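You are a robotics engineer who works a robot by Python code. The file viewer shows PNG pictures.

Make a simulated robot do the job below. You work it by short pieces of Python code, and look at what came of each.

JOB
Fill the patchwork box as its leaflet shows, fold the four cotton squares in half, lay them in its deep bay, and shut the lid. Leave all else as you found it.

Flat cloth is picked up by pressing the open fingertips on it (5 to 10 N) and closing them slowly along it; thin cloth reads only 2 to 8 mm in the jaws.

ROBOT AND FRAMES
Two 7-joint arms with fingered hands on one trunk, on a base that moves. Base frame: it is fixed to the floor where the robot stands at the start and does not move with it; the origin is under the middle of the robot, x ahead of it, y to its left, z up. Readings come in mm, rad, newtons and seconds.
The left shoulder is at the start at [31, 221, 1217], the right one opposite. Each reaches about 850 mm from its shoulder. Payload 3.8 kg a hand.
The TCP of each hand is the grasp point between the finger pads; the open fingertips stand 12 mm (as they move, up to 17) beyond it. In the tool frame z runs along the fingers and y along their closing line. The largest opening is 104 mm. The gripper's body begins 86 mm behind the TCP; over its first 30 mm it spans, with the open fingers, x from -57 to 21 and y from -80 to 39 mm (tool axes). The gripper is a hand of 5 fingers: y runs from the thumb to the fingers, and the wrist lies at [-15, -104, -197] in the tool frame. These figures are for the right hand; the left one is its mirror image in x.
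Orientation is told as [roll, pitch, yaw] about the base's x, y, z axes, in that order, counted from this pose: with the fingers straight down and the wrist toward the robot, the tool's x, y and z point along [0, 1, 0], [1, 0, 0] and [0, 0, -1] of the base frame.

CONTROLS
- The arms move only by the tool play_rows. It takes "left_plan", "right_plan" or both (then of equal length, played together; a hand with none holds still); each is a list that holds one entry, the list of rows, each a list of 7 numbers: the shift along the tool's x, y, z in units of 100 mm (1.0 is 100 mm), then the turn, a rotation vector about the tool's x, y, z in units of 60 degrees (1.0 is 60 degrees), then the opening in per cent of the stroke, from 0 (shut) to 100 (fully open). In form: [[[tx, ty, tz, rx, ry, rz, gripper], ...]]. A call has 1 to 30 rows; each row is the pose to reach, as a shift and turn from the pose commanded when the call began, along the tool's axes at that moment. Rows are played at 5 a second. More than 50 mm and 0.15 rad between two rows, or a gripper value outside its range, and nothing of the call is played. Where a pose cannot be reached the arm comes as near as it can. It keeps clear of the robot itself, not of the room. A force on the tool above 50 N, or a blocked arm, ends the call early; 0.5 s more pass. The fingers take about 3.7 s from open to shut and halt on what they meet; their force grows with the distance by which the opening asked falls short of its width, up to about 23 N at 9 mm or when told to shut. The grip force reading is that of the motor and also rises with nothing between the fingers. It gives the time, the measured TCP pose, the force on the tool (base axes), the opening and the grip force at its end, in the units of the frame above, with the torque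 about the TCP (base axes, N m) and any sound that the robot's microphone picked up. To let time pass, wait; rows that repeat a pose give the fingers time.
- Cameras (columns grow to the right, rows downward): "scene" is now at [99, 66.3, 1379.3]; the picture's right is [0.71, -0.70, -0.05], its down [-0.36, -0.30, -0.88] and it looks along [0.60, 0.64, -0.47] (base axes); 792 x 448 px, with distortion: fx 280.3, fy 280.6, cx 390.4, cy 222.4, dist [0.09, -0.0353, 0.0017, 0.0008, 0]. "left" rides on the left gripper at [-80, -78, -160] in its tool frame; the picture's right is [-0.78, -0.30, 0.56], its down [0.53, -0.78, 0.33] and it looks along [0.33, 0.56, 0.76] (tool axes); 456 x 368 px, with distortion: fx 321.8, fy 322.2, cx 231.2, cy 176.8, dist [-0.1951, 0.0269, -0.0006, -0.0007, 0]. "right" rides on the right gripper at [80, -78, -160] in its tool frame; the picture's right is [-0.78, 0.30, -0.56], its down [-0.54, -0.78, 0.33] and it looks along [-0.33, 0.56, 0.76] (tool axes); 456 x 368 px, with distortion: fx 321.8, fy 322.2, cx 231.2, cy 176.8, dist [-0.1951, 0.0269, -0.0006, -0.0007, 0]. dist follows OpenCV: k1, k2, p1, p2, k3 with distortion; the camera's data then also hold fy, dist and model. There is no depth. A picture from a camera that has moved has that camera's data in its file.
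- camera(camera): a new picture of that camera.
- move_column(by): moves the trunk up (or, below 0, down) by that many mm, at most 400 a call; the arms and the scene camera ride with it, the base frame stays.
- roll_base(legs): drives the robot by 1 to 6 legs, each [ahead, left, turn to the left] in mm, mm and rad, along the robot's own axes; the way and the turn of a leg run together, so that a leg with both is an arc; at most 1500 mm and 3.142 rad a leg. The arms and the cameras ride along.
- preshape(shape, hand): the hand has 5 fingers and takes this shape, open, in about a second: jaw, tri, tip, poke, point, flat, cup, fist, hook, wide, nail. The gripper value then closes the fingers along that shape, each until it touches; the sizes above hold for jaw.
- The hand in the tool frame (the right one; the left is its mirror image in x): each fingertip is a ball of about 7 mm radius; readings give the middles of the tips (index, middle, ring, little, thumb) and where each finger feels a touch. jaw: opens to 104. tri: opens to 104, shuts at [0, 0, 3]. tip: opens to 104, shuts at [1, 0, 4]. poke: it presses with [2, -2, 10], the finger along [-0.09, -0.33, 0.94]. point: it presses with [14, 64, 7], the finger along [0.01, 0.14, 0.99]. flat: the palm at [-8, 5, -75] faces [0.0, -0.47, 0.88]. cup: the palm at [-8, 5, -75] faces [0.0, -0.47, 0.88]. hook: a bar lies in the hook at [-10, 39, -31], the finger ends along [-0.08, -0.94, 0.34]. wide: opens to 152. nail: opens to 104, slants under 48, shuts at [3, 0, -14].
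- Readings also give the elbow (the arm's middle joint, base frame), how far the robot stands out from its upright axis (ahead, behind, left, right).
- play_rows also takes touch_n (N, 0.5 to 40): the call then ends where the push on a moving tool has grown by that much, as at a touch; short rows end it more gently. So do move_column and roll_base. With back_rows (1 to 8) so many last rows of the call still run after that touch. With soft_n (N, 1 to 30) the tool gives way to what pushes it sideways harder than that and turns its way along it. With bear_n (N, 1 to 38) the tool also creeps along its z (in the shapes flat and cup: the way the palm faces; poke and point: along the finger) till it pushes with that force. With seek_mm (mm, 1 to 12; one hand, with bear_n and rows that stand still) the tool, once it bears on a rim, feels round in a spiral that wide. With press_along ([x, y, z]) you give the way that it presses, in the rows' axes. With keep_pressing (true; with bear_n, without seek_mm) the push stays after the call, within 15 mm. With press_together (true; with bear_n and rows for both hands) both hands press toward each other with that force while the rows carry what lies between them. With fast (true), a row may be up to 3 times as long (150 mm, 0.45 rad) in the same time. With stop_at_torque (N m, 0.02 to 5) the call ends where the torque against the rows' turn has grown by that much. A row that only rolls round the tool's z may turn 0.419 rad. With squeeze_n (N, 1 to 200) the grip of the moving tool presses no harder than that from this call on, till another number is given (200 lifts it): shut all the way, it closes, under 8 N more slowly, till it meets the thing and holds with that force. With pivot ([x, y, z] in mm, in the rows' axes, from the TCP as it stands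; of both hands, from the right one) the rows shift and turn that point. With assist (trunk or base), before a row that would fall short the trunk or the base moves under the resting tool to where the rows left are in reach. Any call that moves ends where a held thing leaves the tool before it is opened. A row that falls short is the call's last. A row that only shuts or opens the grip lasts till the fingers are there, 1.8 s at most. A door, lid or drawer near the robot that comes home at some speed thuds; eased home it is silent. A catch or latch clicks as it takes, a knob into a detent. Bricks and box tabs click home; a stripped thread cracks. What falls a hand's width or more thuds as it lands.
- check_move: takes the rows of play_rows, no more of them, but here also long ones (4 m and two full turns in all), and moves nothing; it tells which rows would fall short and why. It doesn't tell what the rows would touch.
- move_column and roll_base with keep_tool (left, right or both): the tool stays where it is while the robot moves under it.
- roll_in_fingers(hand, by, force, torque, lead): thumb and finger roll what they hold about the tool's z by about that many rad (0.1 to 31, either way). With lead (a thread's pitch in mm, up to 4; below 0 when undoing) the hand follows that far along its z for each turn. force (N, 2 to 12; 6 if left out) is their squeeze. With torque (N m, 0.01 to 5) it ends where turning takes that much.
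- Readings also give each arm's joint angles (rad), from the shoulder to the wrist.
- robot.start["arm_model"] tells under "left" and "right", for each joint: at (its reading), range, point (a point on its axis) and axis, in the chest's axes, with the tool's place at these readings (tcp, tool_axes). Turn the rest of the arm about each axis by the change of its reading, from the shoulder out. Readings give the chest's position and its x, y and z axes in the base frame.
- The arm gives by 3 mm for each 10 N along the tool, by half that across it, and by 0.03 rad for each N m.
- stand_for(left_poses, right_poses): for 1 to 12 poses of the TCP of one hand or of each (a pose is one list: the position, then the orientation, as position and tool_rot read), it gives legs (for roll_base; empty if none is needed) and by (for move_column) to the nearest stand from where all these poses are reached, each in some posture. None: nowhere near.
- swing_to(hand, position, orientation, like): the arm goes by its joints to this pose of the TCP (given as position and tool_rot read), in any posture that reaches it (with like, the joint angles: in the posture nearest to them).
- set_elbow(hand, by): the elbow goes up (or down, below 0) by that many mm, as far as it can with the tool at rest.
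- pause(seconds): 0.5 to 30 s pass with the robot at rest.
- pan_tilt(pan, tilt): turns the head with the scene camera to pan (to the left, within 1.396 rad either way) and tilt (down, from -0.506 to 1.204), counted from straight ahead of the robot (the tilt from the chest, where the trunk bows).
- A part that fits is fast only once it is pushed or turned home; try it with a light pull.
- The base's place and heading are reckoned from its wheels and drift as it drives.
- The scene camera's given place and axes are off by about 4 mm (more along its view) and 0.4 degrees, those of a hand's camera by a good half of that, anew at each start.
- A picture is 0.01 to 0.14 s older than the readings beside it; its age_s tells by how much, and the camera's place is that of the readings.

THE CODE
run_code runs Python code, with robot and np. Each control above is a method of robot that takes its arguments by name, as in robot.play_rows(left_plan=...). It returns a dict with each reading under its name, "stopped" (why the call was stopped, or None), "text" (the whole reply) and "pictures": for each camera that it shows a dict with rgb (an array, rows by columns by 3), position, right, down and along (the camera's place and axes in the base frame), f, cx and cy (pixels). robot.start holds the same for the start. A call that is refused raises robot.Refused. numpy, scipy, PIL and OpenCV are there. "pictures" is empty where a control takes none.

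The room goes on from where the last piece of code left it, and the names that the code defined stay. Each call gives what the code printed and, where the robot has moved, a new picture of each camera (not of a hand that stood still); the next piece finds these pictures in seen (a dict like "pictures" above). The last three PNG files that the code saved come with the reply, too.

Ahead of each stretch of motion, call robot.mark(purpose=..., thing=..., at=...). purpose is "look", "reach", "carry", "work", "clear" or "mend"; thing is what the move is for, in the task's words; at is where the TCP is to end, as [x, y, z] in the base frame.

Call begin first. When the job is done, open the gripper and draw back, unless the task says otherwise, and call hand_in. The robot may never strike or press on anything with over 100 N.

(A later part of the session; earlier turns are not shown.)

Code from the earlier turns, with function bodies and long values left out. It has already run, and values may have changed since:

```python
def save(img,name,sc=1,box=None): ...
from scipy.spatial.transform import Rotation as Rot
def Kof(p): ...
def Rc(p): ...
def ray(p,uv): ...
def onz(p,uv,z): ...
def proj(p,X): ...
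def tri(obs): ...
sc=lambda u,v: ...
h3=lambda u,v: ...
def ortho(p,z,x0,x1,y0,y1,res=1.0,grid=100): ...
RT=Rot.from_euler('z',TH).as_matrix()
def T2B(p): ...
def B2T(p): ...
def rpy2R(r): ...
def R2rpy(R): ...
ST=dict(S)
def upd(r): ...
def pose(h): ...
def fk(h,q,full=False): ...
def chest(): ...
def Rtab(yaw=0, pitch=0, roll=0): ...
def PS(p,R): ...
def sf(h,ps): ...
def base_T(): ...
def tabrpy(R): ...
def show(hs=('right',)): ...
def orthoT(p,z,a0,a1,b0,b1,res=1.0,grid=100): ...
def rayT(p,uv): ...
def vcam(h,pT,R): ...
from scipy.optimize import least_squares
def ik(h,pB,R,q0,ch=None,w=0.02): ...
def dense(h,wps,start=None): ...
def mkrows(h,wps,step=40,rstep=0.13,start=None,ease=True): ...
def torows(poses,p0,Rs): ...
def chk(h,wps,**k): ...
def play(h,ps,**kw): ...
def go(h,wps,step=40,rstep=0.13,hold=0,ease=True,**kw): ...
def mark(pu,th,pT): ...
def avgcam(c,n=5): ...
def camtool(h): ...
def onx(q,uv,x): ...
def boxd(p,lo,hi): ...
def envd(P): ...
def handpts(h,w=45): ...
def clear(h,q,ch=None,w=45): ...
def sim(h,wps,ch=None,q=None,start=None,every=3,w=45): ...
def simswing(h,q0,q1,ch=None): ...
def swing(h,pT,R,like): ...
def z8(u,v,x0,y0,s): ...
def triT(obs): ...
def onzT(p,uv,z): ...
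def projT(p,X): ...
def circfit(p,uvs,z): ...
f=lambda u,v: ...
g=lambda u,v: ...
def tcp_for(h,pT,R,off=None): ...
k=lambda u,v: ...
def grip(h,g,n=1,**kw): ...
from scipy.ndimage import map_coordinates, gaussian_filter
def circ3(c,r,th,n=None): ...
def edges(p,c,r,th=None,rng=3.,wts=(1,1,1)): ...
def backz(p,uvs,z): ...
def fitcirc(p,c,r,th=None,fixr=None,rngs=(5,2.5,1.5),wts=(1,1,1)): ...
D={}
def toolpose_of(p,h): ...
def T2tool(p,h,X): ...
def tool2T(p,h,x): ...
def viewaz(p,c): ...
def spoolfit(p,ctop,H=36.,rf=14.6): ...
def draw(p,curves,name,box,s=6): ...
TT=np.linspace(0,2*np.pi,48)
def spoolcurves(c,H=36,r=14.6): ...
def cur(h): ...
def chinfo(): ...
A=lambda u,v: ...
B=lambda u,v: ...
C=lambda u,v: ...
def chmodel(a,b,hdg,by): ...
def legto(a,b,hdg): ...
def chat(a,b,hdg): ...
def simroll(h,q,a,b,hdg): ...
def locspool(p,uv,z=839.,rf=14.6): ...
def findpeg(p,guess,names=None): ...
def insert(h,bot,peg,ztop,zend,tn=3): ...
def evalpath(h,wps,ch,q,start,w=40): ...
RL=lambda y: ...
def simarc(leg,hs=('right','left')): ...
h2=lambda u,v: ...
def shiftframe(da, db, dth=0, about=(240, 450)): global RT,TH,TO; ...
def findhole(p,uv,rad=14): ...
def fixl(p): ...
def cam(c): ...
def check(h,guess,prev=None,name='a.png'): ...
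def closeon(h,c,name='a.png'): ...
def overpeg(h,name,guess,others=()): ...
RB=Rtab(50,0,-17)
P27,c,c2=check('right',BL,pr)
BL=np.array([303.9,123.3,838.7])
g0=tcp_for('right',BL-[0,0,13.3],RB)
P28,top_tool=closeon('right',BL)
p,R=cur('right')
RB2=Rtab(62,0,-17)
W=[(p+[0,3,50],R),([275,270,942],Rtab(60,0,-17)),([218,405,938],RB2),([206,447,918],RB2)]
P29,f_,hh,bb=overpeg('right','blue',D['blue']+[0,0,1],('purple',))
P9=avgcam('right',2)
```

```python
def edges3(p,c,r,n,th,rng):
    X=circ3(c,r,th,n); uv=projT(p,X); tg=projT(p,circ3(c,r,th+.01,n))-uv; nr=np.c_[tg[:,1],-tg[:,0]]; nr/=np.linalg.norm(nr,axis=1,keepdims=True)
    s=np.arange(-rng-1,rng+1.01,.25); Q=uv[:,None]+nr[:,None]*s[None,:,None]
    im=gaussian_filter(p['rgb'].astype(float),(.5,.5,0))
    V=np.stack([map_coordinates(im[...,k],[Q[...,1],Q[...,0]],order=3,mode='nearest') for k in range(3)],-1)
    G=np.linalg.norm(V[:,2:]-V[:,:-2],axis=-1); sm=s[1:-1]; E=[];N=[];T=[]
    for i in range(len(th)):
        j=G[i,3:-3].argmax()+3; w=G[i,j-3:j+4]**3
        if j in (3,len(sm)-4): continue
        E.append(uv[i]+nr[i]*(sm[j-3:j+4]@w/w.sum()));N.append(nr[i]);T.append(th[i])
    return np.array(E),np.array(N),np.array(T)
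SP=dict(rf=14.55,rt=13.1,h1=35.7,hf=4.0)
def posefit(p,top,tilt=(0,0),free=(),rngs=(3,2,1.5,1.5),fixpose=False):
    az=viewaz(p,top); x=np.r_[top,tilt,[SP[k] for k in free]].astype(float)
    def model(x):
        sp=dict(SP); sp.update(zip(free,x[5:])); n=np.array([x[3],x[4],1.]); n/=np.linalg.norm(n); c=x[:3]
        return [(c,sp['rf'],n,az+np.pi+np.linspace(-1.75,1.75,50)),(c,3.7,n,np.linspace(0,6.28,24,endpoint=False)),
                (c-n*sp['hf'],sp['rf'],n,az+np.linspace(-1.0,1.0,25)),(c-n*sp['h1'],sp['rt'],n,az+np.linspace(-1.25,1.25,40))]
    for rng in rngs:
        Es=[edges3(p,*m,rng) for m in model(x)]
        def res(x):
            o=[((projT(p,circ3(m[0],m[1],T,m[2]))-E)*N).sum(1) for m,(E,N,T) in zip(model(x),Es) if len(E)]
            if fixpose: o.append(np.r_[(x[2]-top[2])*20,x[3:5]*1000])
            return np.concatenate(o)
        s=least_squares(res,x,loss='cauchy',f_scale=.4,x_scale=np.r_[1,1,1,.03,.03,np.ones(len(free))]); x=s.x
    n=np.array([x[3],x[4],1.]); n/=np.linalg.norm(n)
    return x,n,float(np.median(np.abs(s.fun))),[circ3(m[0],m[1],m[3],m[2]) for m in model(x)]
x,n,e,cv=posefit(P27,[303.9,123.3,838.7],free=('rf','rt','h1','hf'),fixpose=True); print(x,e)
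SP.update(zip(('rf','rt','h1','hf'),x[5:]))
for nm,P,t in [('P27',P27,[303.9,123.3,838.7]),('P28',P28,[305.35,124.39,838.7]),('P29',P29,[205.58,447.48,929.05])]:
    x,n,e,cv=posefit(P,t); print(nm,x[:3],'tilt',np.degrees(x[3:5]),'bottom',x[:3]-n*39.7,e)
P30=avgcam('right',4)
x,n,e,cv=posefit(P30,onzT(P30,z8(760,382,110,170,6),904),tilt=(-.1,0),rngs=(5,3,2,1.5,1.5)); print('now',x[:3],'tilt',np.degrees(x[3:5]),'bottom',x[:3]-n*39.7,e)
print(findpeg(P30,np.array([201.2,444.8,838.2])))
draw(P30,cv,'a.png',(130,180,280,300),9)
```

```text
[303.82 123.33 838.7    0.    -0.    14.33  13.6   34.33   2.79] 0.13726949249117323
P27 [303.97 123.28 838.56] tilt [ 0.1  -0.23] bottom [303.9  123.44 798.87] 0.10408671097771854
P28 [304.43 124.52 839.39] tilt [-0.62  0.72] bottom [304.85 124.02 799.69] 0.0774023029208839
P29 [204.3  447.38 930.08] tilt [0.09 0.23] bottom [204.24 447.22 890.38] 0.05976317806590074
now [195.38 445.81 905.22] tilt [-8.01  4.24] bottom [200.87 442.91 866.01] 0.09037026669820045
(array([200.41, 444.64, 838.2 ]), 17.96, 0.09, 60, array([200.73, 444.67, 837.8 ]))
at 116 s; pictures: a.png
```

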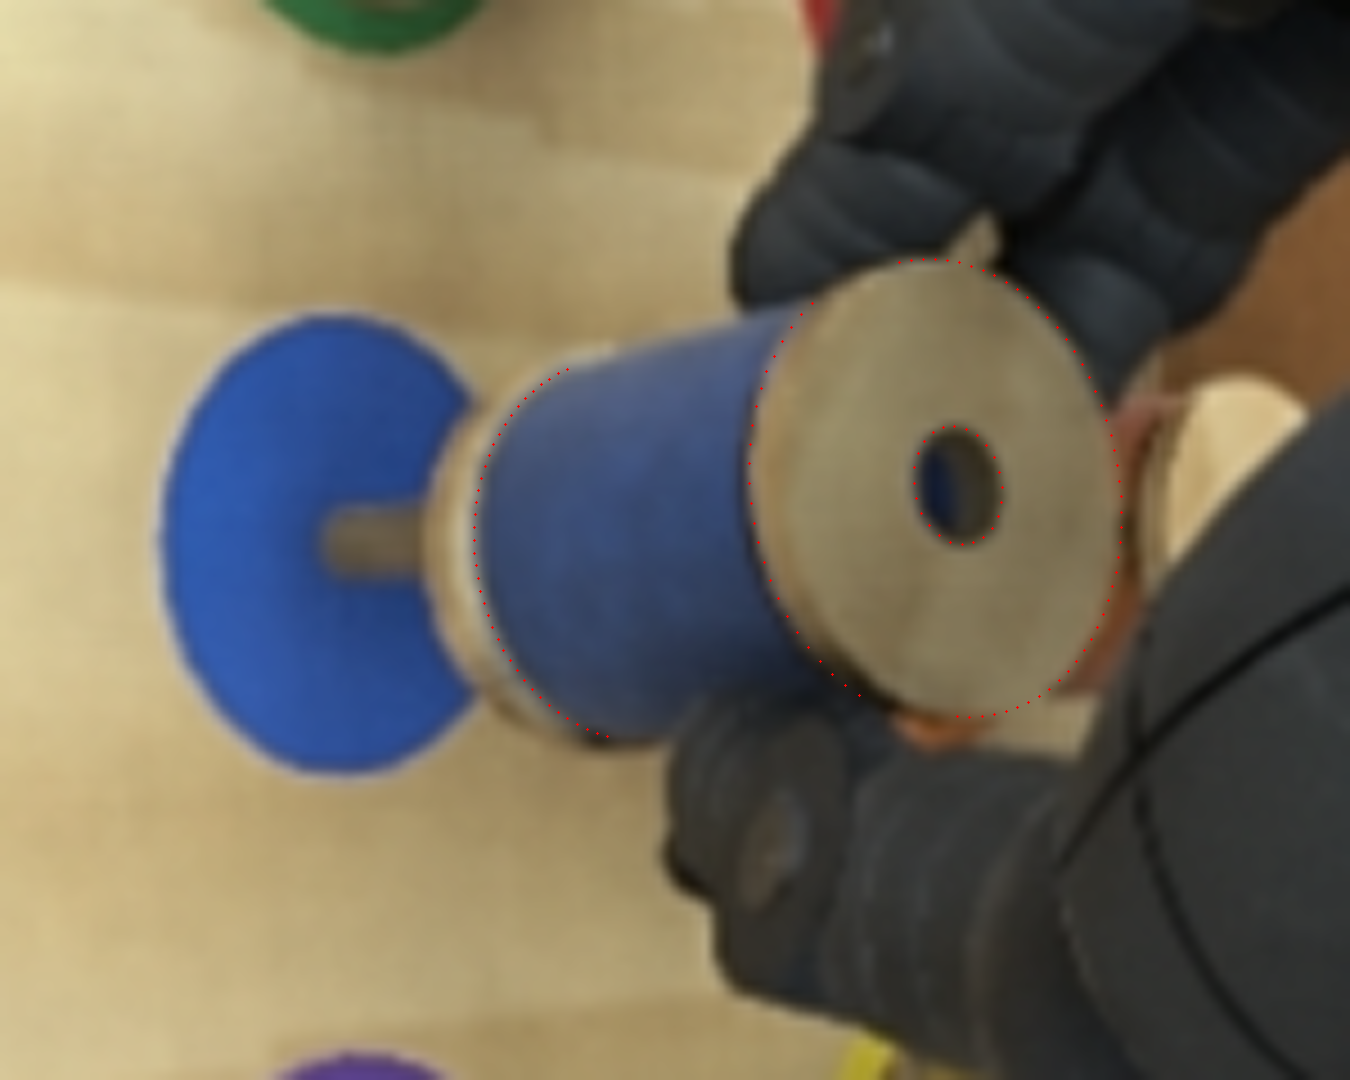

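```python
def upright(h,n,pivot,newpivot):
    p,R=cur(h); ax=np.cross(n,[0,0,1.]); Q=Rot.from_rotvec(ax/np.linalg.norm(ax)*np.arcsin(np.linalg.norm(ax))).as_matrix()
    return np.array(newpivot)+Q@(p-pivot),RT@Q@RT.T@R
bot=x[:3]-n*38.5; top_tool=T2tool(P30,'right',x[:3])
p,R=cur('right'); pn,Rn=upright('right',n,bot,[201.5,444.4,872.5]); print(pn,tabrpy(Rn))
mark('mend','blue spool',pn)
go('right',[(p+[0,0,4],R),(pn,Rn)],step=6,rstep=.06,ease=False); show()
P31=avgcam('right',4)
x,n,e,cv=posefit(P31,tool2T(P31,'right',top_tool)); print('now',x[:3],'tilt',np.degrees(x[3:5]),'bottom',x[:3]-n*38.5,e)
f_=findpeg(P31,np.array([200.7,444.7,838.])); print(f_,findpeg(P31,np.array([201.5,386.6,838.])))
draw(P31,cv+[circ3(f_[0],18,TT)],'a.png',(120,180,280,300),9)
```

```text
[205.59 444.07 896.41] [62.02 -0.04 -7.74]
stopped: None | t 117.2 | base (array([-265.06,  251.15]), np.float64(32.8)) | chest [-226.36  276.55 1063.7 ] | travel [-143.0, 314.0]
right [205.59 444.2  896.2 ] ypr [62.03  0.   -7.73] w 19.7 gf 7.9 F [0.2  0.46 0.2 ] elbow [196.06  67.04 947.  ] q [1.255, 0.756, -0.843, 2.213, 0.89, -1.614, 0.574]
now [201.32 444.76 910.45] tilt [-0.19 -0.98] bottom [201.45 445.42 871.96] 0.061999764018056486
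(array([200.66, 445.43, 838.  ]), 18.02, 0.06, 62, array([200.51, 445.4 , 838.25])) (array([201.14, 387.38, 838.  ]), 18.04, 0.08, 72, array([200.85, 387.47, 838.5 ]))
at 117 s; pictures: scene, right, a.png
```

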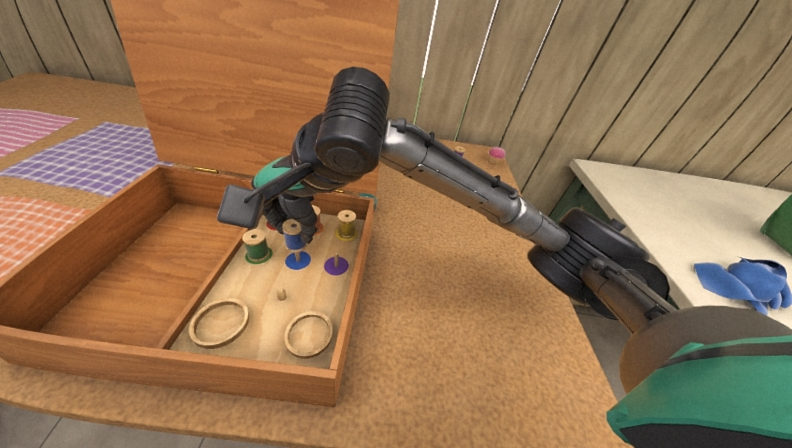

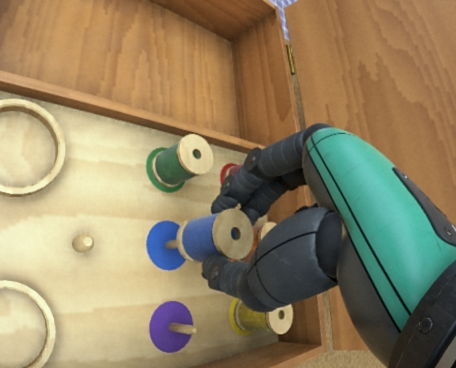

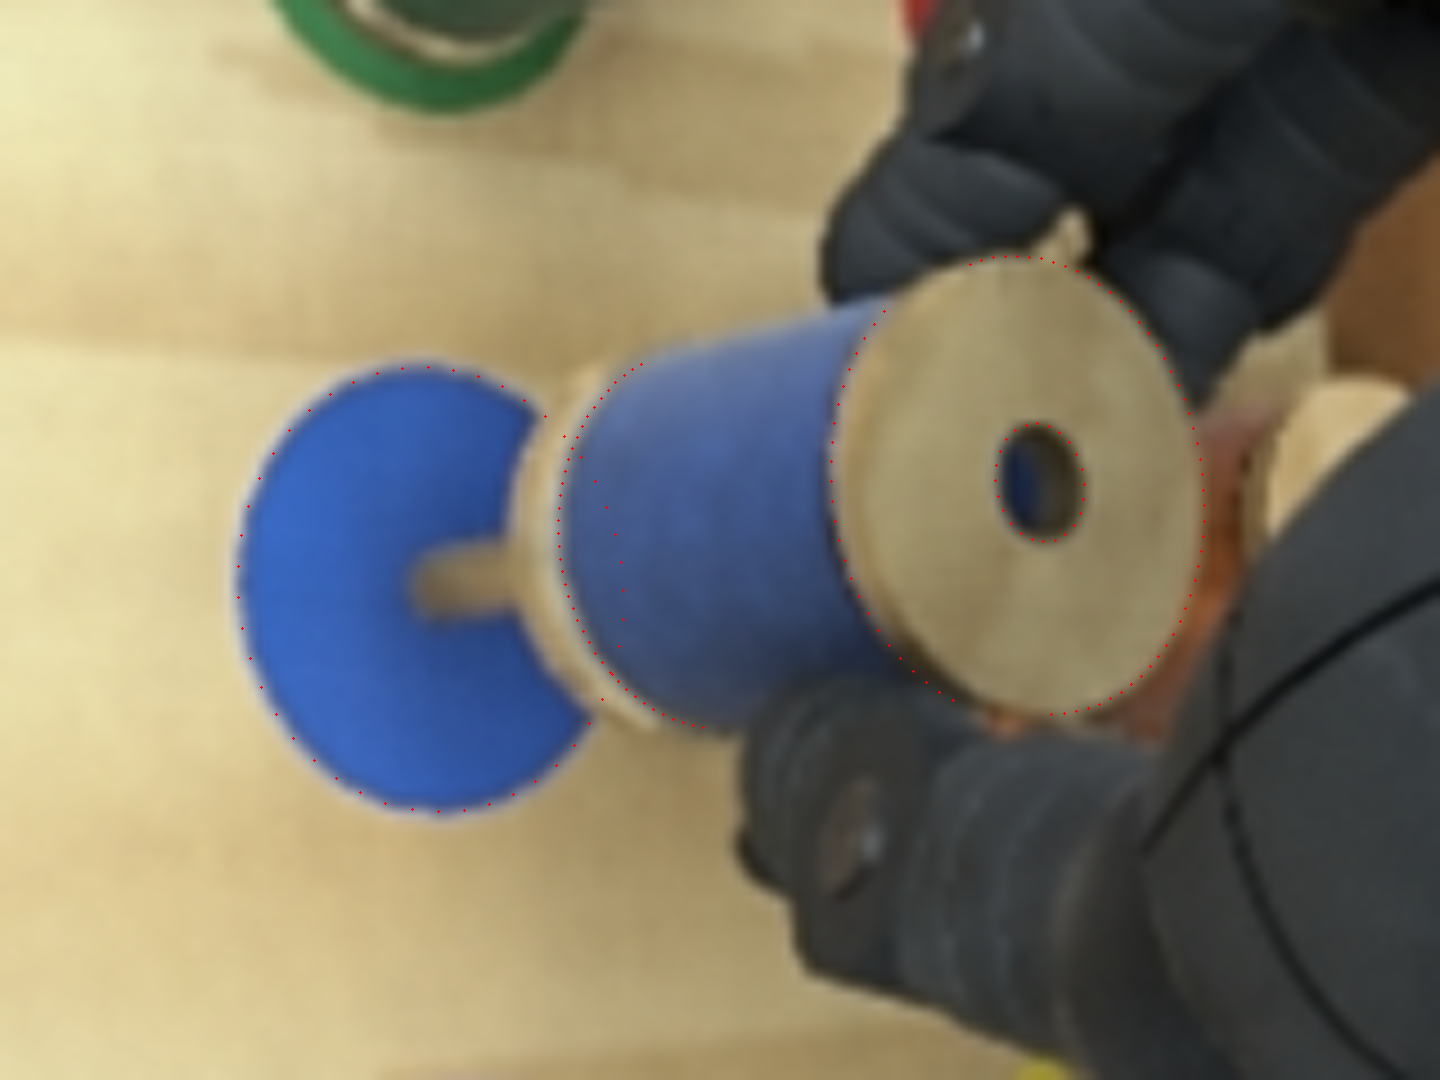

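```python
p,R=cur('right'); mark('carry','blue spool',p-[0,0,29])
r=play('right',[(T2B(p-[0,0,dz]),R,0) for dz in (3,6,9,12,16,20,25,29)],touch_n=2.5); show()
P9=avgcam('right',2); save(P9['rgb'],'a.png',6,(110,170,300,330))
```

```text
stopped: None | t 119.2 | base (array([-265.06,  251.15]), np.float64(32.8)) | chest [-226.27  276.51 1063.7 ] | travel [-143.0, 314.0]
right [206.05 444.01 867.3 ] ypr [61.91  0.   -7.73] w 19.7 gf 8.9 F [0.27 0.64 0.6 ] elbow [189.87  57.83 936.  ] q [1.192, 0.778, -0.873, 2.222, 0.829, -1.553, 0.578]
at 119 s; pictures: scene, right, a.png
```

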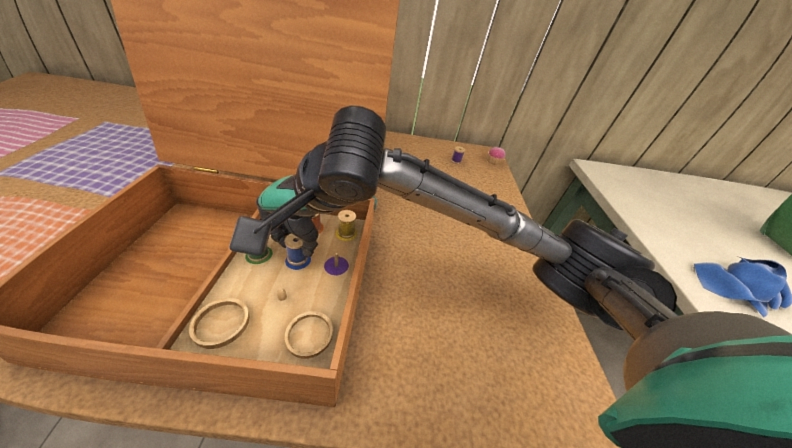

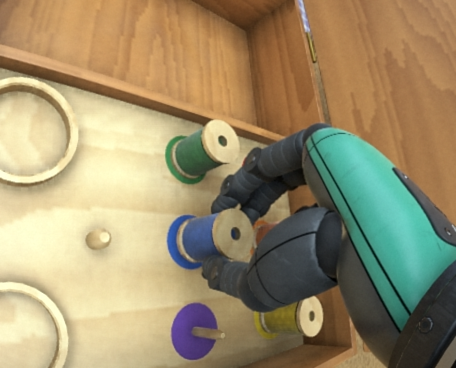

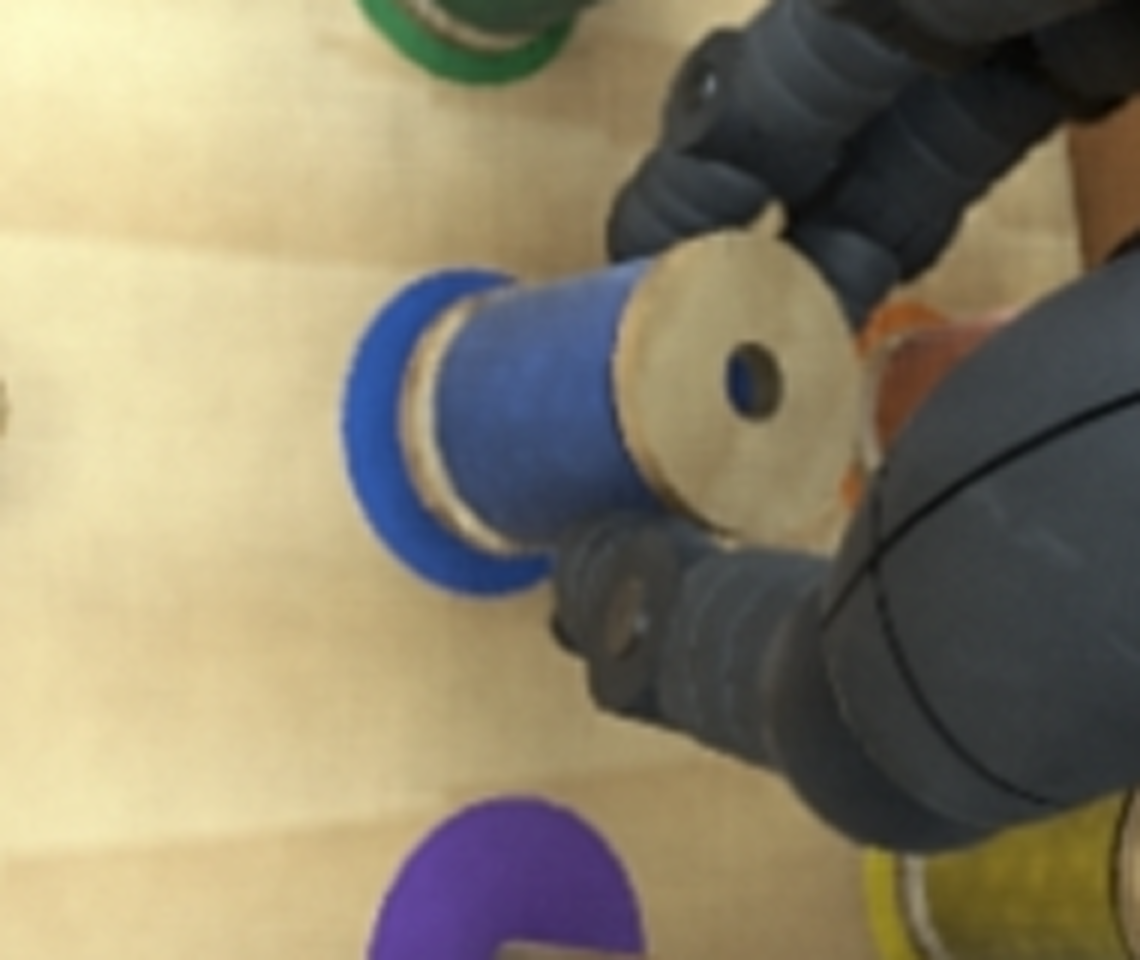

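```python
P32=P9
save(P32['rgb'],'a.png',4,(0,60,150,368))
qn=np.array(ST['right_joint angles'])
for pp,o in [([665,147,829],(30,0,-17)),([665,147,829],(35,0,-22)),([697,39,818],(25,0,-22)),([697,39,818],(25,-8,-22)),([697,39,818],(35,0,-32)),([588,372,815],(65,0,-17))]:
  for st_ in (None,(-250,252,38),(-245,250,42)):
    ch=chest() if st_ is None else chat(*st_)
    q,e,er,el,wr=ik('right',T2B(pp),Rtab(*o),[1.4,1.1,-.72,.9,.98,-.98,-.3],ch); print(pp,o,st_,'e%.0f q4 %.2f'%(e,q[3]),clear('right',q,ch)[0])
```

```text
[665, 147, 829] (30, 0, -17) None e5 q4 0.09 (137, 'table')
[665, 147, 829] (30, 0, -17) (-250, 252, 38) e0 q4 0.73 (127, 'table')
[665, 147, 829] (30, 0, -17) (-245, 250, 42) e0 q4 0.87 (127, 'table')
[665, 147, 829] (35, 0, -22) None e0 q4 0.38 (135, 'table')
[665, 147, 829] (35, 0, -22) (-250, 252, 38) e0 q4 0.81 (123, 'table')
[665, 147, 829] (35, 0, -22) (-245, 250, 42) e0 q4 0.94 (126, 'table')
[697, 39, 818] (25, 0, -22) None e33 q4 0.10 (120, 'table')
[697, 39, 818] (25, 0, -22) (-250, 252, 38) e9 q4 0.10 (124, 'table')
[697, 39, 818] (25, 0, -22) (-245, 250, 42) e0 q4 0.39 (124, 'table')
[697, 39, 818] (25, -8, -22) None e16 q4 0.10 (108, 'table')
[697, 39, 818] (25, -8, -22) (-250, 252, 38) e0 q4 0.58 (112, 'table')
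[697, 39, 818] (25, -8, -22) (-245, 250, 42) e0 q4 0.73 (112, 'table')
[697, 39, 818] (35, 0, -32) None e18 q4 0.10 (109, 'table')
[697, 39, 818] (35, 0, -32) (-250, 252, 38) e0 q4 0.54 (114, 'table')
[697, 39, 818] (35, 0, -32) (-245, 250, 42) e0 q4 0.71 (114, 'table')
[588, 372, 815] (65, 0, -17) None e0 q4 0.62 (76, 'lid')
[588, 372, 815] (65, 0, -17) (-250, 252, 38) e0 q4 0.96 (89, 'lid')
[588, 372, 815] (65, 0, -17) (-245, 250, 42) e0 q4 1.09 (94, 'lid')
at 119 s; pictures: a.png
```

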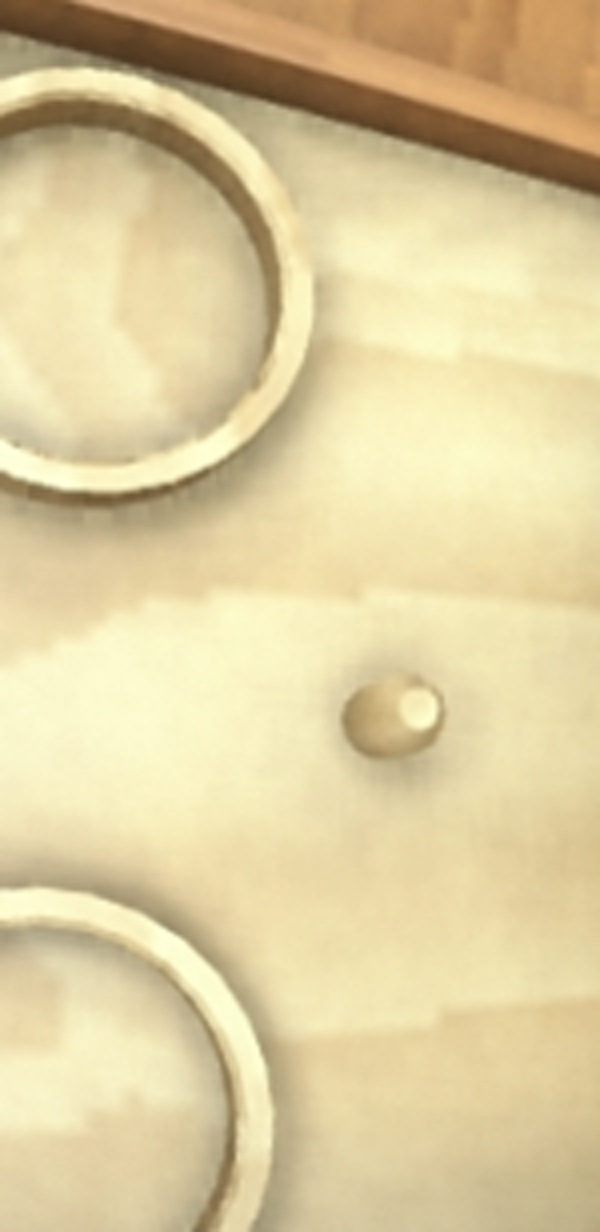

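```python
E=lambda u,v:z8(u,v,0,60,4)
print('thimble peg top',[onzT(P32,E(420,708),z) for z in (850,853)],triT([(P32,E(420,708)),(P29,z8(548,573,0,170,8))]),'base',circfit(P32,[E(342,718),E(385,759),E(385,678)],838))
for z in (843,846):
  print(z,'ringL in',circfit(P32,[E(90,98),E(280,290),E(100,463),E(220,165),E(225,425)],z),'out',circfit(P32,[E(90,67),E(314,290),E(100,492),E(243,143)],z),'ringR in',circfit(P32,[E(30,920),E(235,1120),E(165,965),E(218,1215)],z))
p,R=cur('right')
mark('clear','blue spool',[215,400,945]); grip('right',29)
W=[(p+[0,0,32],R,29),([215,405,942],Rtab(62,0,-14),38),([290,265,945],Rtab(55,0,-17),48),([450,130,930],Rtab(35,0,-17),48),([610,75,905],Rtab(26,0,-17),48)]
q=sim('right',W,every=4)
MID2=(-250,252,38.5); simroll('right',q,*MID2)
mark('reach','purple spool',[665,147,829]); go('right',W)
r=upd(robot.roll_base(legs=[legto(*MID2)])); show()
P33,c,c2=check('right',np.array([665,147,839.]))
```

```text
thimble peg top [array([138.55, 444.3 , 850.  ]), array([137.49, 443.93, 853.  ])] (array([137.04, 443.77, 854.21]), [0.0, 0.0]) base (array([137.29, 444.11]), np.float64(5.59816365308403))
843 ringL in (array([ 92.08, 498.11]), np.float64(25.825794990867443)) out (array([ 92.26, 499.02]), np.float64(30.035530183452956)) ringR in (array([ 92.74, 393.26]), np.float64(23.8644149532442))
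846 ringL in (array([ 91.87, 496.82]), np.float64(25.376910952802515)) out (array([ 92.05, 497.71]), np.float64(29.513475777027615)) ringR in (array([ 92.52, 393.79]), np.float64(23.449622109324906))
0 [206. 444. 889.] e0 el [194.  65. 944.] ((72, 'table'), (51, 'box', 2)) [1.24, 0.76, -0.85, 2.22, 0.87, -1.6, 0.57]
4 [251. 326. 945.] e0 el [171. -38. 993.] ((125, 'table'), (42, 'box', 0)) [1.2, 1.14, -0.59, 2.37, 1.1, -1.61, 0.45]
8 [349. 201. 941.] e0 el [  88. -131. 1090.] ((155, 'lid'), (94, 'lid', 5)) [0.96, 1.7, -0.48, 2.21, 1.31, -1.16, 0.31]
12 [481. 115. 926.] e0 el [ 121. -107. 1041.] ((192, 'table'), (113, 'table', 0)) [0.94, 1.48, -0.45, 1.73, 1.16, -1.22, 0.12]
16 [610.  75. 905.] e0 el [ 191.   -3. 1000.] ((128, 'table'), (92, 'table', 0)) [1.35, 1.01, -0.52, 0.99, 0.83, -1.24, -0.25]
0.25 [617.86  96.91 904.97] [ 27.42  -0.   -17.  ] ((128, 'table'), (92, 'table', 0))
0.5 [625.19 119.03 904.97] [ 28.84  -0.   -17.  ] ((128, 'table'), (92, 'table', 0))
0.75 [631.98 141.24 904.97] [ 30.27  -0.   -17.  ] ((128, 'table'), (92, 'table', 0))
1 [638.22 163.51 904.97] [ 31.69  -0.   -17.  ] ((128, 'table'), (92, 'table', 0))
stopped: None | t 126.5 | base (array([-245.41,  253.67]), np.float64(38.5)) | chest [-213.31  280.68 1064.2 ] | travel [-143.0, 313.0]
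right [638.86 162.51 905.7 ] ypr [ 31.49   0.11 -17.19] w 48.4 gf 0.0 F [ 0.28 -0.12  0.5 ] elbow [ 228.05   40.54 1004.9 ] q [1.375, 1.03, -0.581, 0.986, 0.86, -1.225, -0.232]
spool [674.06 148.23 839.  ] 14.56 [674.54 148.   838.43]
in tool [-4.78 22.23 85.35] [-5.04 22.52 86.03] want [ 1.8 -2.4  3. ]
at 127 s; pictures: scene, right, left, a.png
```

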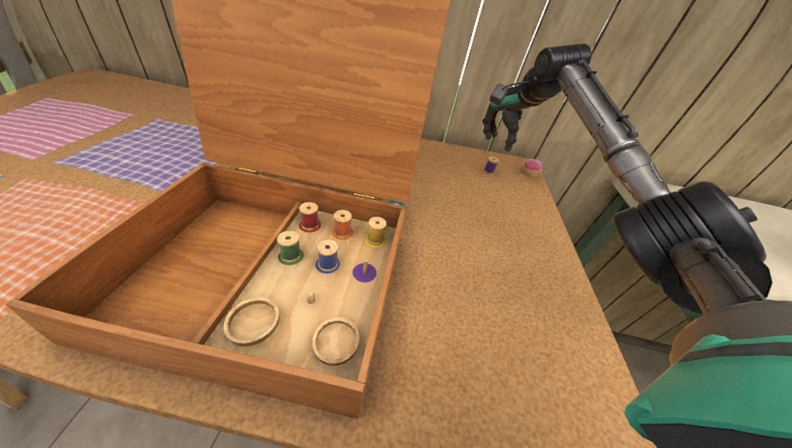

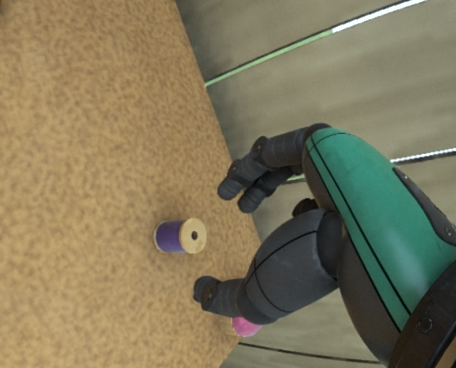

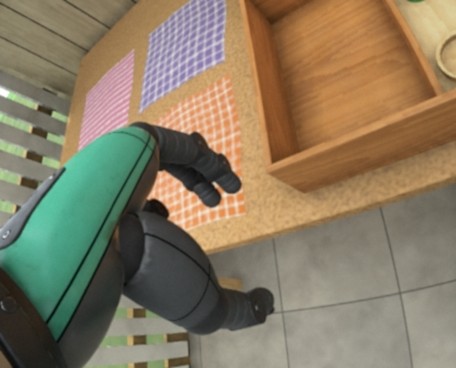

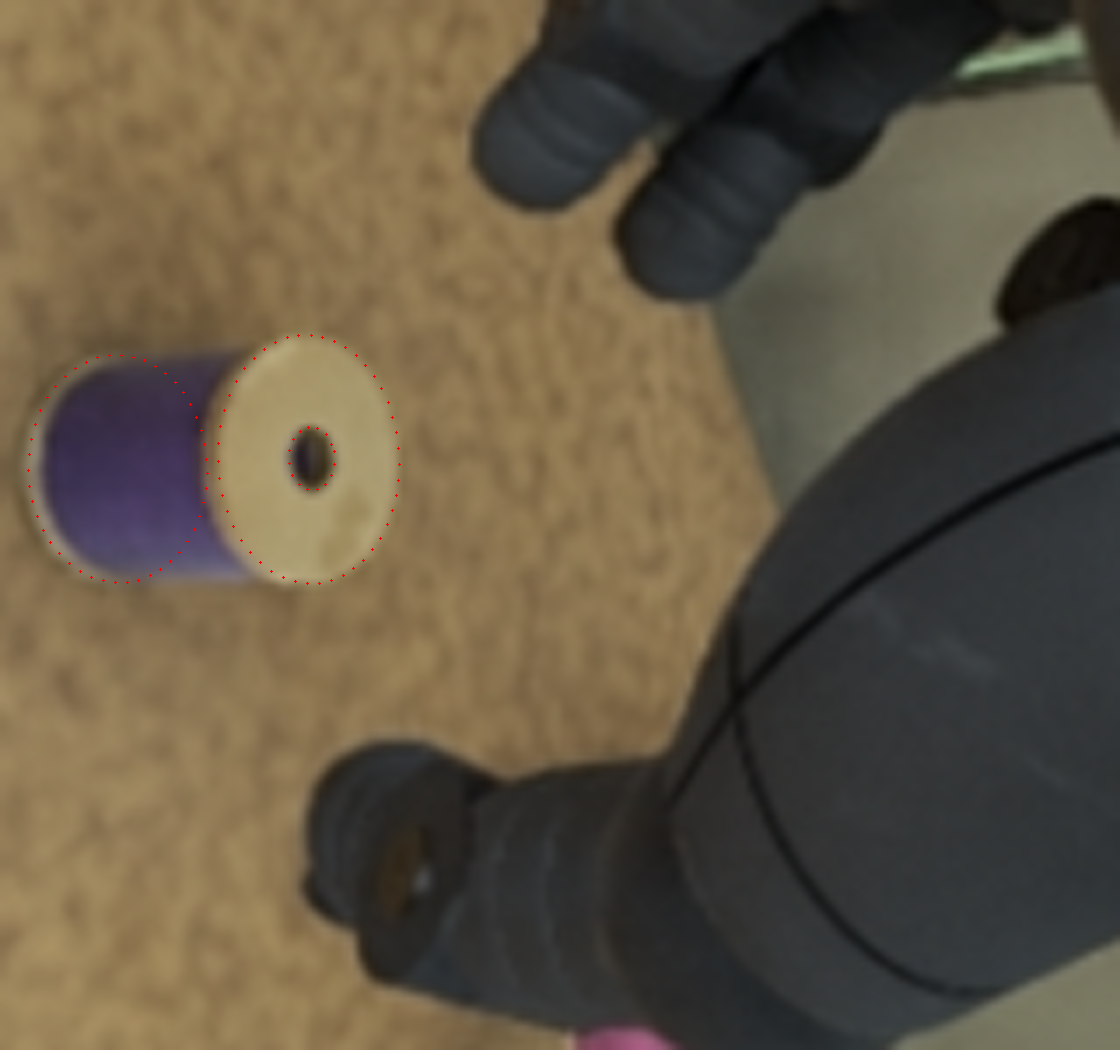

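```python
PU=np.array([674.2,148.2,838.7]); RU=Rtab(31,0,-17); g0=tcp_for('right',PU-[0,0,13.3],RU)
W=[(g0+[-5,2,40],RU,48),(g0,RU,46)]; sim('right',W)
mark('reach','purple spool',g0); go('right',W,step=25); show()
P34,c,c2=check('right',PU,P33)
x,n,e,cv=posefit(P34,c); print(x[:3],np.degrees(x[3:5]),T2tool(P34,'right',x[:3]-[0,0,13.3]))
```

```text
0 [652. 158. 896.] e0 el [ 234.   54. 1007.] ((135, 'table'), (83, 'table', 0)) [1.42, 0.99, -0.59, 0.87, 0.85, -1.19, -0.29]
3 [677. 149. 829.] e0 el [ 239.   86. 1000.] ((128, 'table'), (16, 'table', 0)) [1.44, 0.87, -0.6, 0.58, 0.85, -0.99, -0.42]
stopped: None | t 128.0 | base (array([-245.54,  253.62]), np.float64(38.5)) | chest [-213.99  280.1  1064.3 ] | travel [-143.0, 313.0]
right [676.19 148.08 829.2 ] ypr [ 31.03   0.   -17.13] w 48.2 gf 0.0 F [0.01 0.54 0.8 ] elbow [ 239.1    86.79 1001.2 ] q [1.436, 0.867, -0.586, 0.574, 0.834, -0.995, -0.428]
spool [676.52 147.04 838.7 ] 14.65 [676.07 147.28 839.11]
tri (array([666.8 , 151.91, 847.56]), [0.1, 0.1])
in tool [ 0.61 -0.8   3.79] [ 0.89 -1.06  3.27] want [ 1.8 -2.4  3. ]
[675.47 147.51 839.57] [-0.14 -0.14] [ 1.25 -1.46  2.68]
at 128 s; pictures: scene, right, a.png
```

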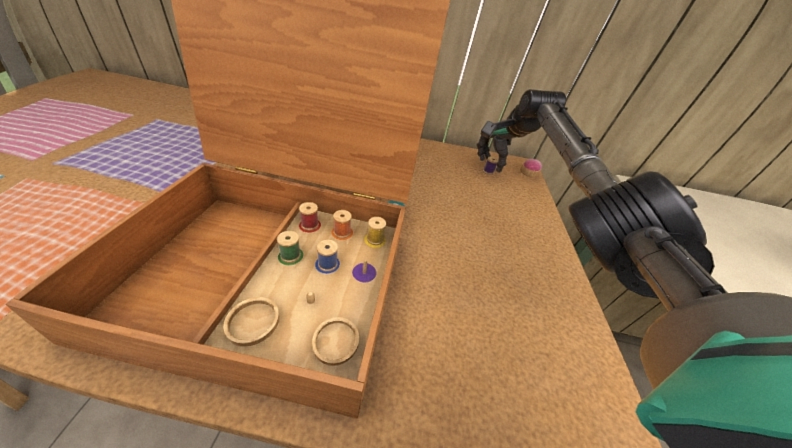

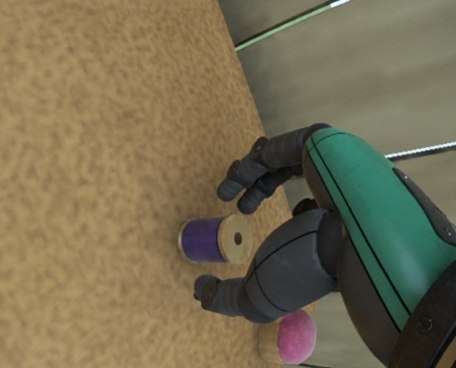

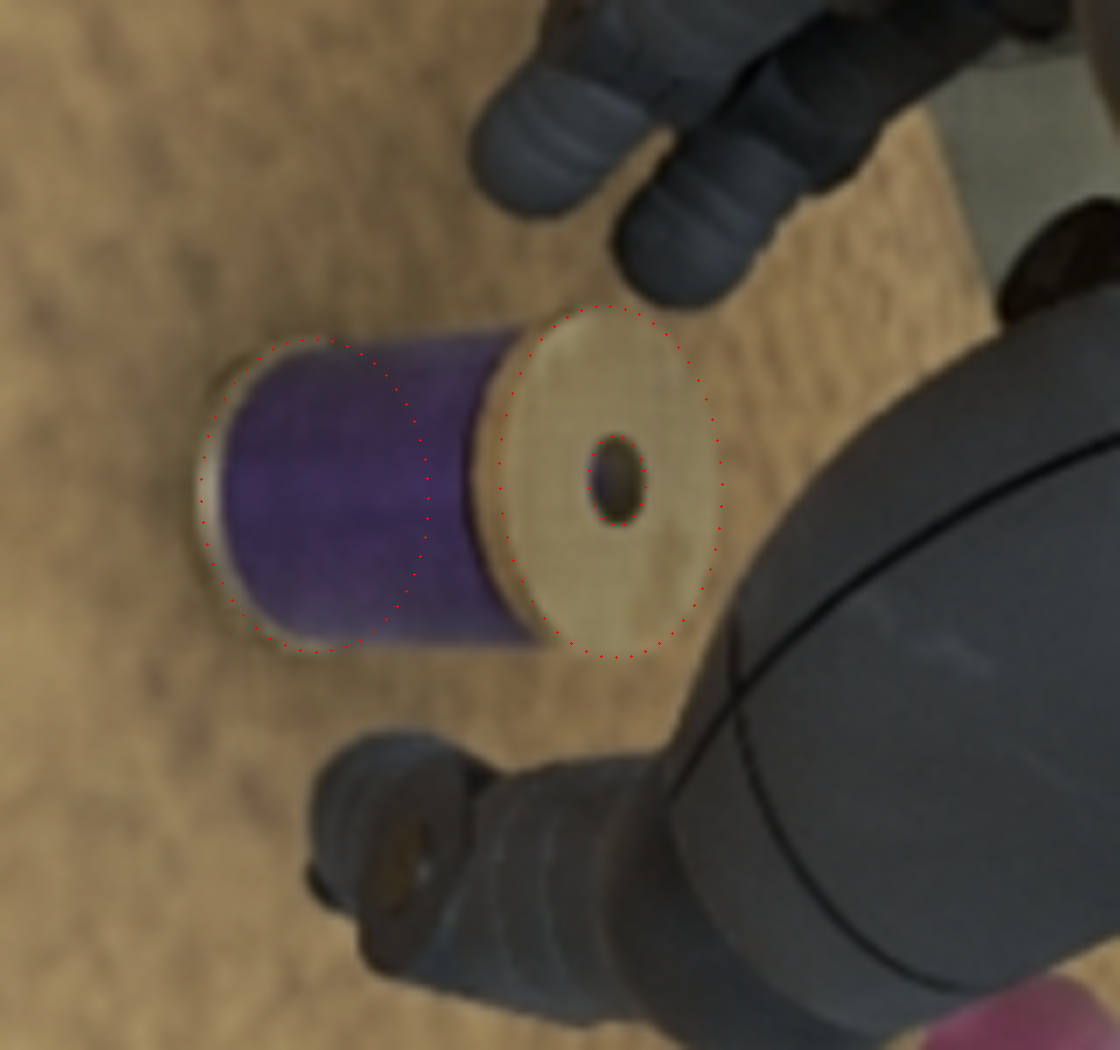

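```python
P35,top_tool=closeon('right',c)
x,n,e,cv=posefit(P35,tool2T(P35,'right',top_tool)); print(x[:3],np.degrees(x[3:5]),e); top_tool=T2tool(P35,'right',x[:3])
p,R=cur('right')
for yw in (55,70):
  RU2=Rtab(yw,0,-17)
  W=[(p+[-5,0,45],R),([480,170,930],Rtab(40,0,-17)),([300,270,945],Rtab(yw,0,-17)),([225,355,940],RU2),([204,389,918],RU2)]
  sim('right',W+[([204,389,875],RU2)],w=24,every=3)
```

```text
stopped: None | t 129.9 | base (array([-245.54,  253.62]), np.float64(38.5)) | chest [-213.99  280.1  1064.3 ] | travel [-143.0, 313.0]
right [676.17 147.76 829.3 ] ypr [ 31.03   0.   -17.13] w 20.6 gf 5.8 F [-0.    0.76  0.7 ] elbow [ 238.8    85.83 1001.  ] q [1.436, 0.867, -0.586, 0.576, 0.834, -0.995, -0.428]
[[9.8, 16.3, 3.6], [-9.3, 17.7, 4.5], [-23.9, -9.0, -61.2], [-35.5, -8.2, -66.9], [-1.8, -20.4, 3.0]] [[8.7, 11.4, 3.2], [-5.7, 12.8, 3.1], None, None, [0.0, -15.7, 3.7]]
(array([676.36, 147.07, 838.7 ]), np.float64(3.753752686309526), 0.05602085535465706, 72) (array([674.3 , 147.63, 802.7 ]), np.float64(12.80701064436438), 0.1593044220152411, 31) [-3.02 -0.81 -8.85]
[675.02 147.87 839.89] [0.06 2.31] 0.07690312929673025
0 [675. 148. 851.] e0 el [ 239.   83. 1007.] ((135, 'table'), (37, 'table', 0)) [1.46, 0.88, -0.59, 0.61, 0.83, -1.04, -0.42]
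3 [589. 155. 913.] e0 el [ 202.  -17. 1004.] ((132, 'table'), (99, 'table', 0)) [1.14, 1.23, -0.48, 1.31, 1.01, -1.25, -0.15]
6 [475. 171. 931.] e0 el [ 134.  -95. 1104.] ((162, 'lid'), (113, 'lid', 17)) [0.8, 1.76, -0.46, 1.86, 1.36, -1.02, 0.17]
9 [369. 219. 942.] e0 el [  93. -109. 1150.] ((133, 'lid'), (79, 'lid', 13)) [0.91, 1.97, -0.54, 2.23, 1.44, -0.95, 0.31]
12 [277. 291. 945.] e0 el [ 132.  -94. 1114.] ((135, 'lid'), (35, 'lid', 6)) [0.77, 1.77, -0.22, 2.47, 1.33, -1.2, 0.54]
13 [251. 320. 943.] e4 el [ 160.  -67. 1121.] ((140, 'lid'), (43, 'box', 0)) [0.08, 1.78, 0.49, 2.48, 1.31, -1.27, 0.69]
14 [228. 351. 940.] e4 el [ 181.  -32. 1145.] ((152, 'lid'), (41, 'box', 0)) [-0.28, 1.91, 0.84, 2.48, 1.3, -1.29, 0.85]
15 [208. 382. 928.] e1 el [ 194.    7. 1168.] ((149, 'box'), (30, 'box', 2)) [-0.4, 2.06, 0.93, 2.48, 1.26, -1.27, 1.02]
16 [204. 389. 893.] e4 el [ 216.   23. 1130.] ((114, 'box'), (9, 'box', 2)) [-0.73, 2.05, 1.12, 2.48, 1.09, -1.34, 1.06]
17 [204. 389. 875.] e5 el [ 226.   25. 1086.] ((96, 'box'), (10, 'box', 2)) [-1.07, 2.01, 1.39, 2.48, 0.97, -1.44, 1.02]
0 [675. 148. 851.] e0 el [ 239.   83. 1007.] ((135, 'table'), (37, 'table', 0)) [1.46, 0.88, -0.59, 0.61, 0.83, -1.04, -0.42]
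3 [589. 155. 913.] e0 el [ 202.  -17. 1004.] ((132, 'table'), (99, 'table', 0)) [1.14, 1.23, -0.48, 1.31, 1.01, -1.25, -0.15]
6 [475. 171. 931.] e0 el [ 134.  -95. 1105.] ((163, 'lid'), (114, 'lid', 17)) [0.8, 1.76, -0.46, 1.86, 1.36, -1.02, 0.16]
9 [369. 219. 942.] e0 el [  85. -113. 1151.] ((141, 'lid'), (79, 'lid', 13)) [0.95, 2.0, -0.6, 2.21, 1.58, -0.86, 0.06]
12 [277. 291. 945.] e0 el [ 104. -107. 1136.] ((135, 'lid'), (41, 'lid', 4)) [0.92, 1.9, -0.43, 2.44, 1.54, -0.94, 0.17]
14 [228. 351. 940.] e4 el [196.  -7. 963.] ((91, 'table'), (41, 'box', 0)) [0.9, 1.11, -0.27, 2.48, 1.12, -1.66, 0.32]
15 [208. 382. 928.] e3 el [205.  45. 930.] ((58, 'table'), (31, 'box', 2)) [0.97, 0.91, -0.41, 2.48, 0.96, -1.79, 0.36]
16 [204. 389. 893.] e7 el [181.  60. 883.] ((10, 'table'), (9, 'box', 2)) [0.79, 0.78, -0.37, 2.48, 0.76, -1.81, 0.26]
17 [204. 389. 875.] e8 el [151.  75. 844.] ((-28, 'table'), (9, 'box', 7)) [0.66, 0.63, -0.3, 2.48, 0.61, -1.85, 0.13]
at 130 s; pictures: scene, right, a.png
```

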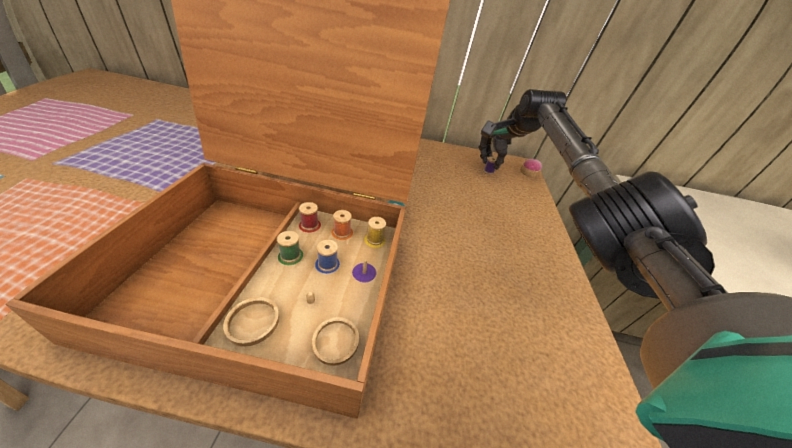

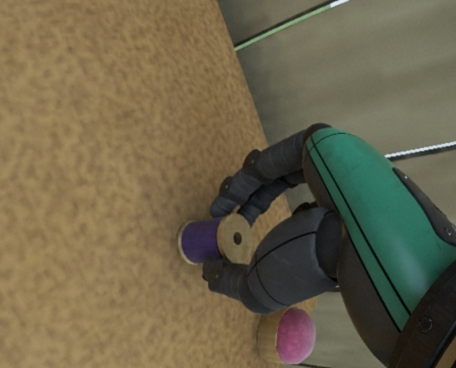

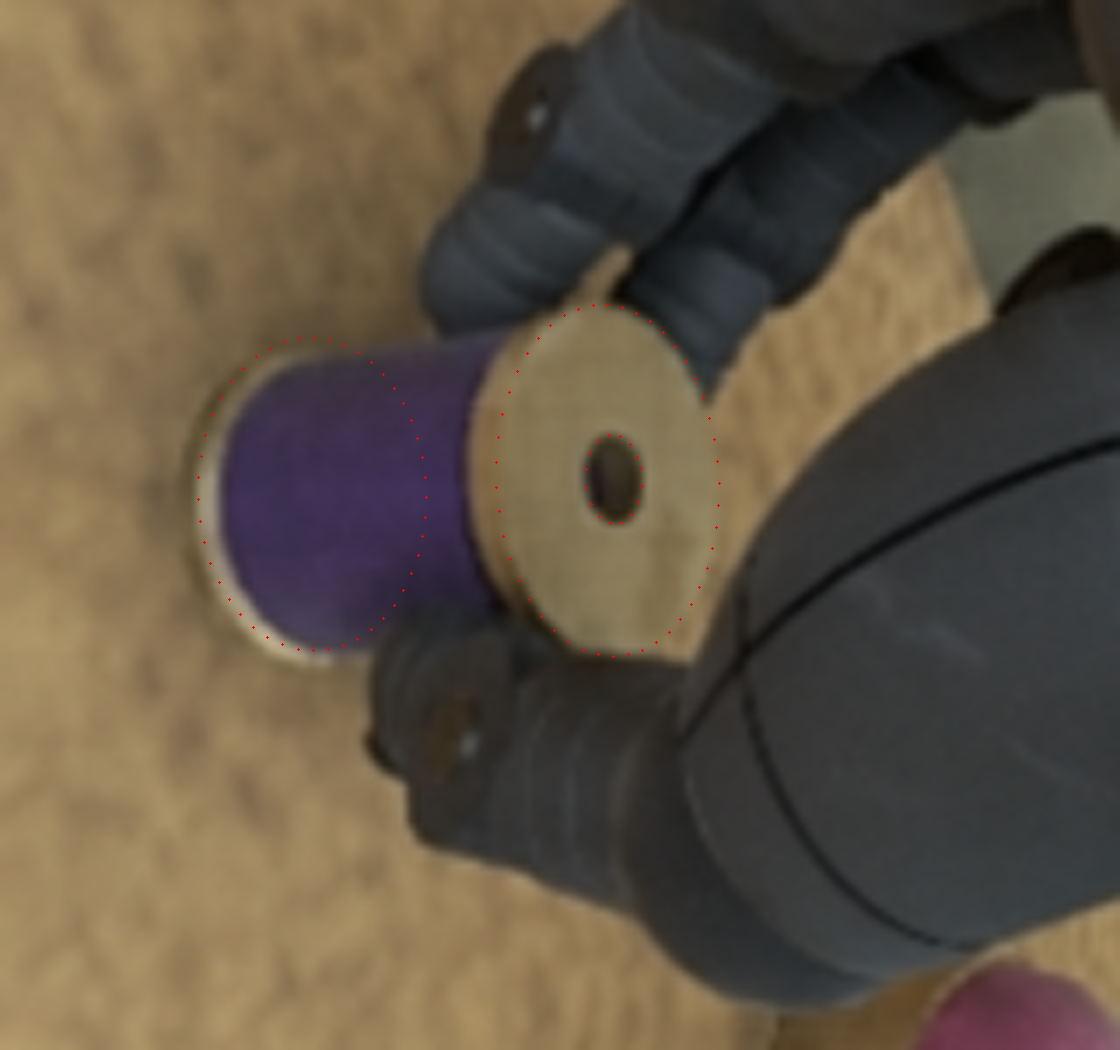

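```python
(a0,b0),h0=base_T()
for by in (-100,-80,-50):
    ch=chmodel(a0,b0,h0,by); out=[]
    RU2=Rtab(60,0,-17); s0=(T2B([590,155,870+by+148]),RU)
    q=ik('right',s0[0],RU,[1.14,1.23,-.48,1.31,1.01,-1.25,-.15],ch)[0]
    q,a=evalpath('right',[([300,265,948],Rtab(55,0,-17)),([225,355,940],RU2),([204,389,918],RU2),([204,389,875],RU2)],ch,q,s0,24); out.append(a)
    q2,a=evalpath('right',[([210,385,935],RU2),([300,265,945],Rtab(58,0,-17)),([500,280,900],Rtab(62,0,-17)),([592,372,815],Rtab(62,0,-17))],ch,q,(T2B([204,389,875]),RU2),35); out.append(a); out.append(round(float(q2[3]),2))
    q3,a=evalpath('right',[([500,280,900],Rtab(62,0,-17)),([300,265,945],Rtab(55,0,-17)),([170,400,930],Rtab(50,0,-17)),([140,446,850],Rtab(50,0,-17))],ch,q2,(T2B([592,372,815]),Rtab(62,0,-17)),20); out.append(a)
    print(by,out,q.round(2),q3.round(2))
```

```text
-100 [(5, 60, 5, 2.48), (7, 50, 1, 2.48), 0.79, (17, 32, 32, 2.48)] [ 0.63  0.85 -0.58  2.46  0.49 -1.67  0.48] [ 1.02  0.65 -1.14  2.35  0.35 -1.88  0.94]
-80 [(1, 95, 5, 2.48), (3, 71, 1, 2.48), 0.67, (14, 74, 32, 2.48)] [ 0.69  0.95 -0.73  2.43  0.49 -1.56  0.58] [-1.12  2.54  1.03  2.31  0.8  -1.4   1.58]
-50 [(0, 95, 5, 2.45), (0, 58, 1, 2.46), 0.28, (6, 52, 32, 2.48)] [ 0.64  0.96 -0.81  2.36  0.42 -1.46  0.6 ] [ 0.55  0.5  -0.9   2.24  0.01 -1.76  0.65]
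at 130 s; pictures: none, as the robot has not moved
```

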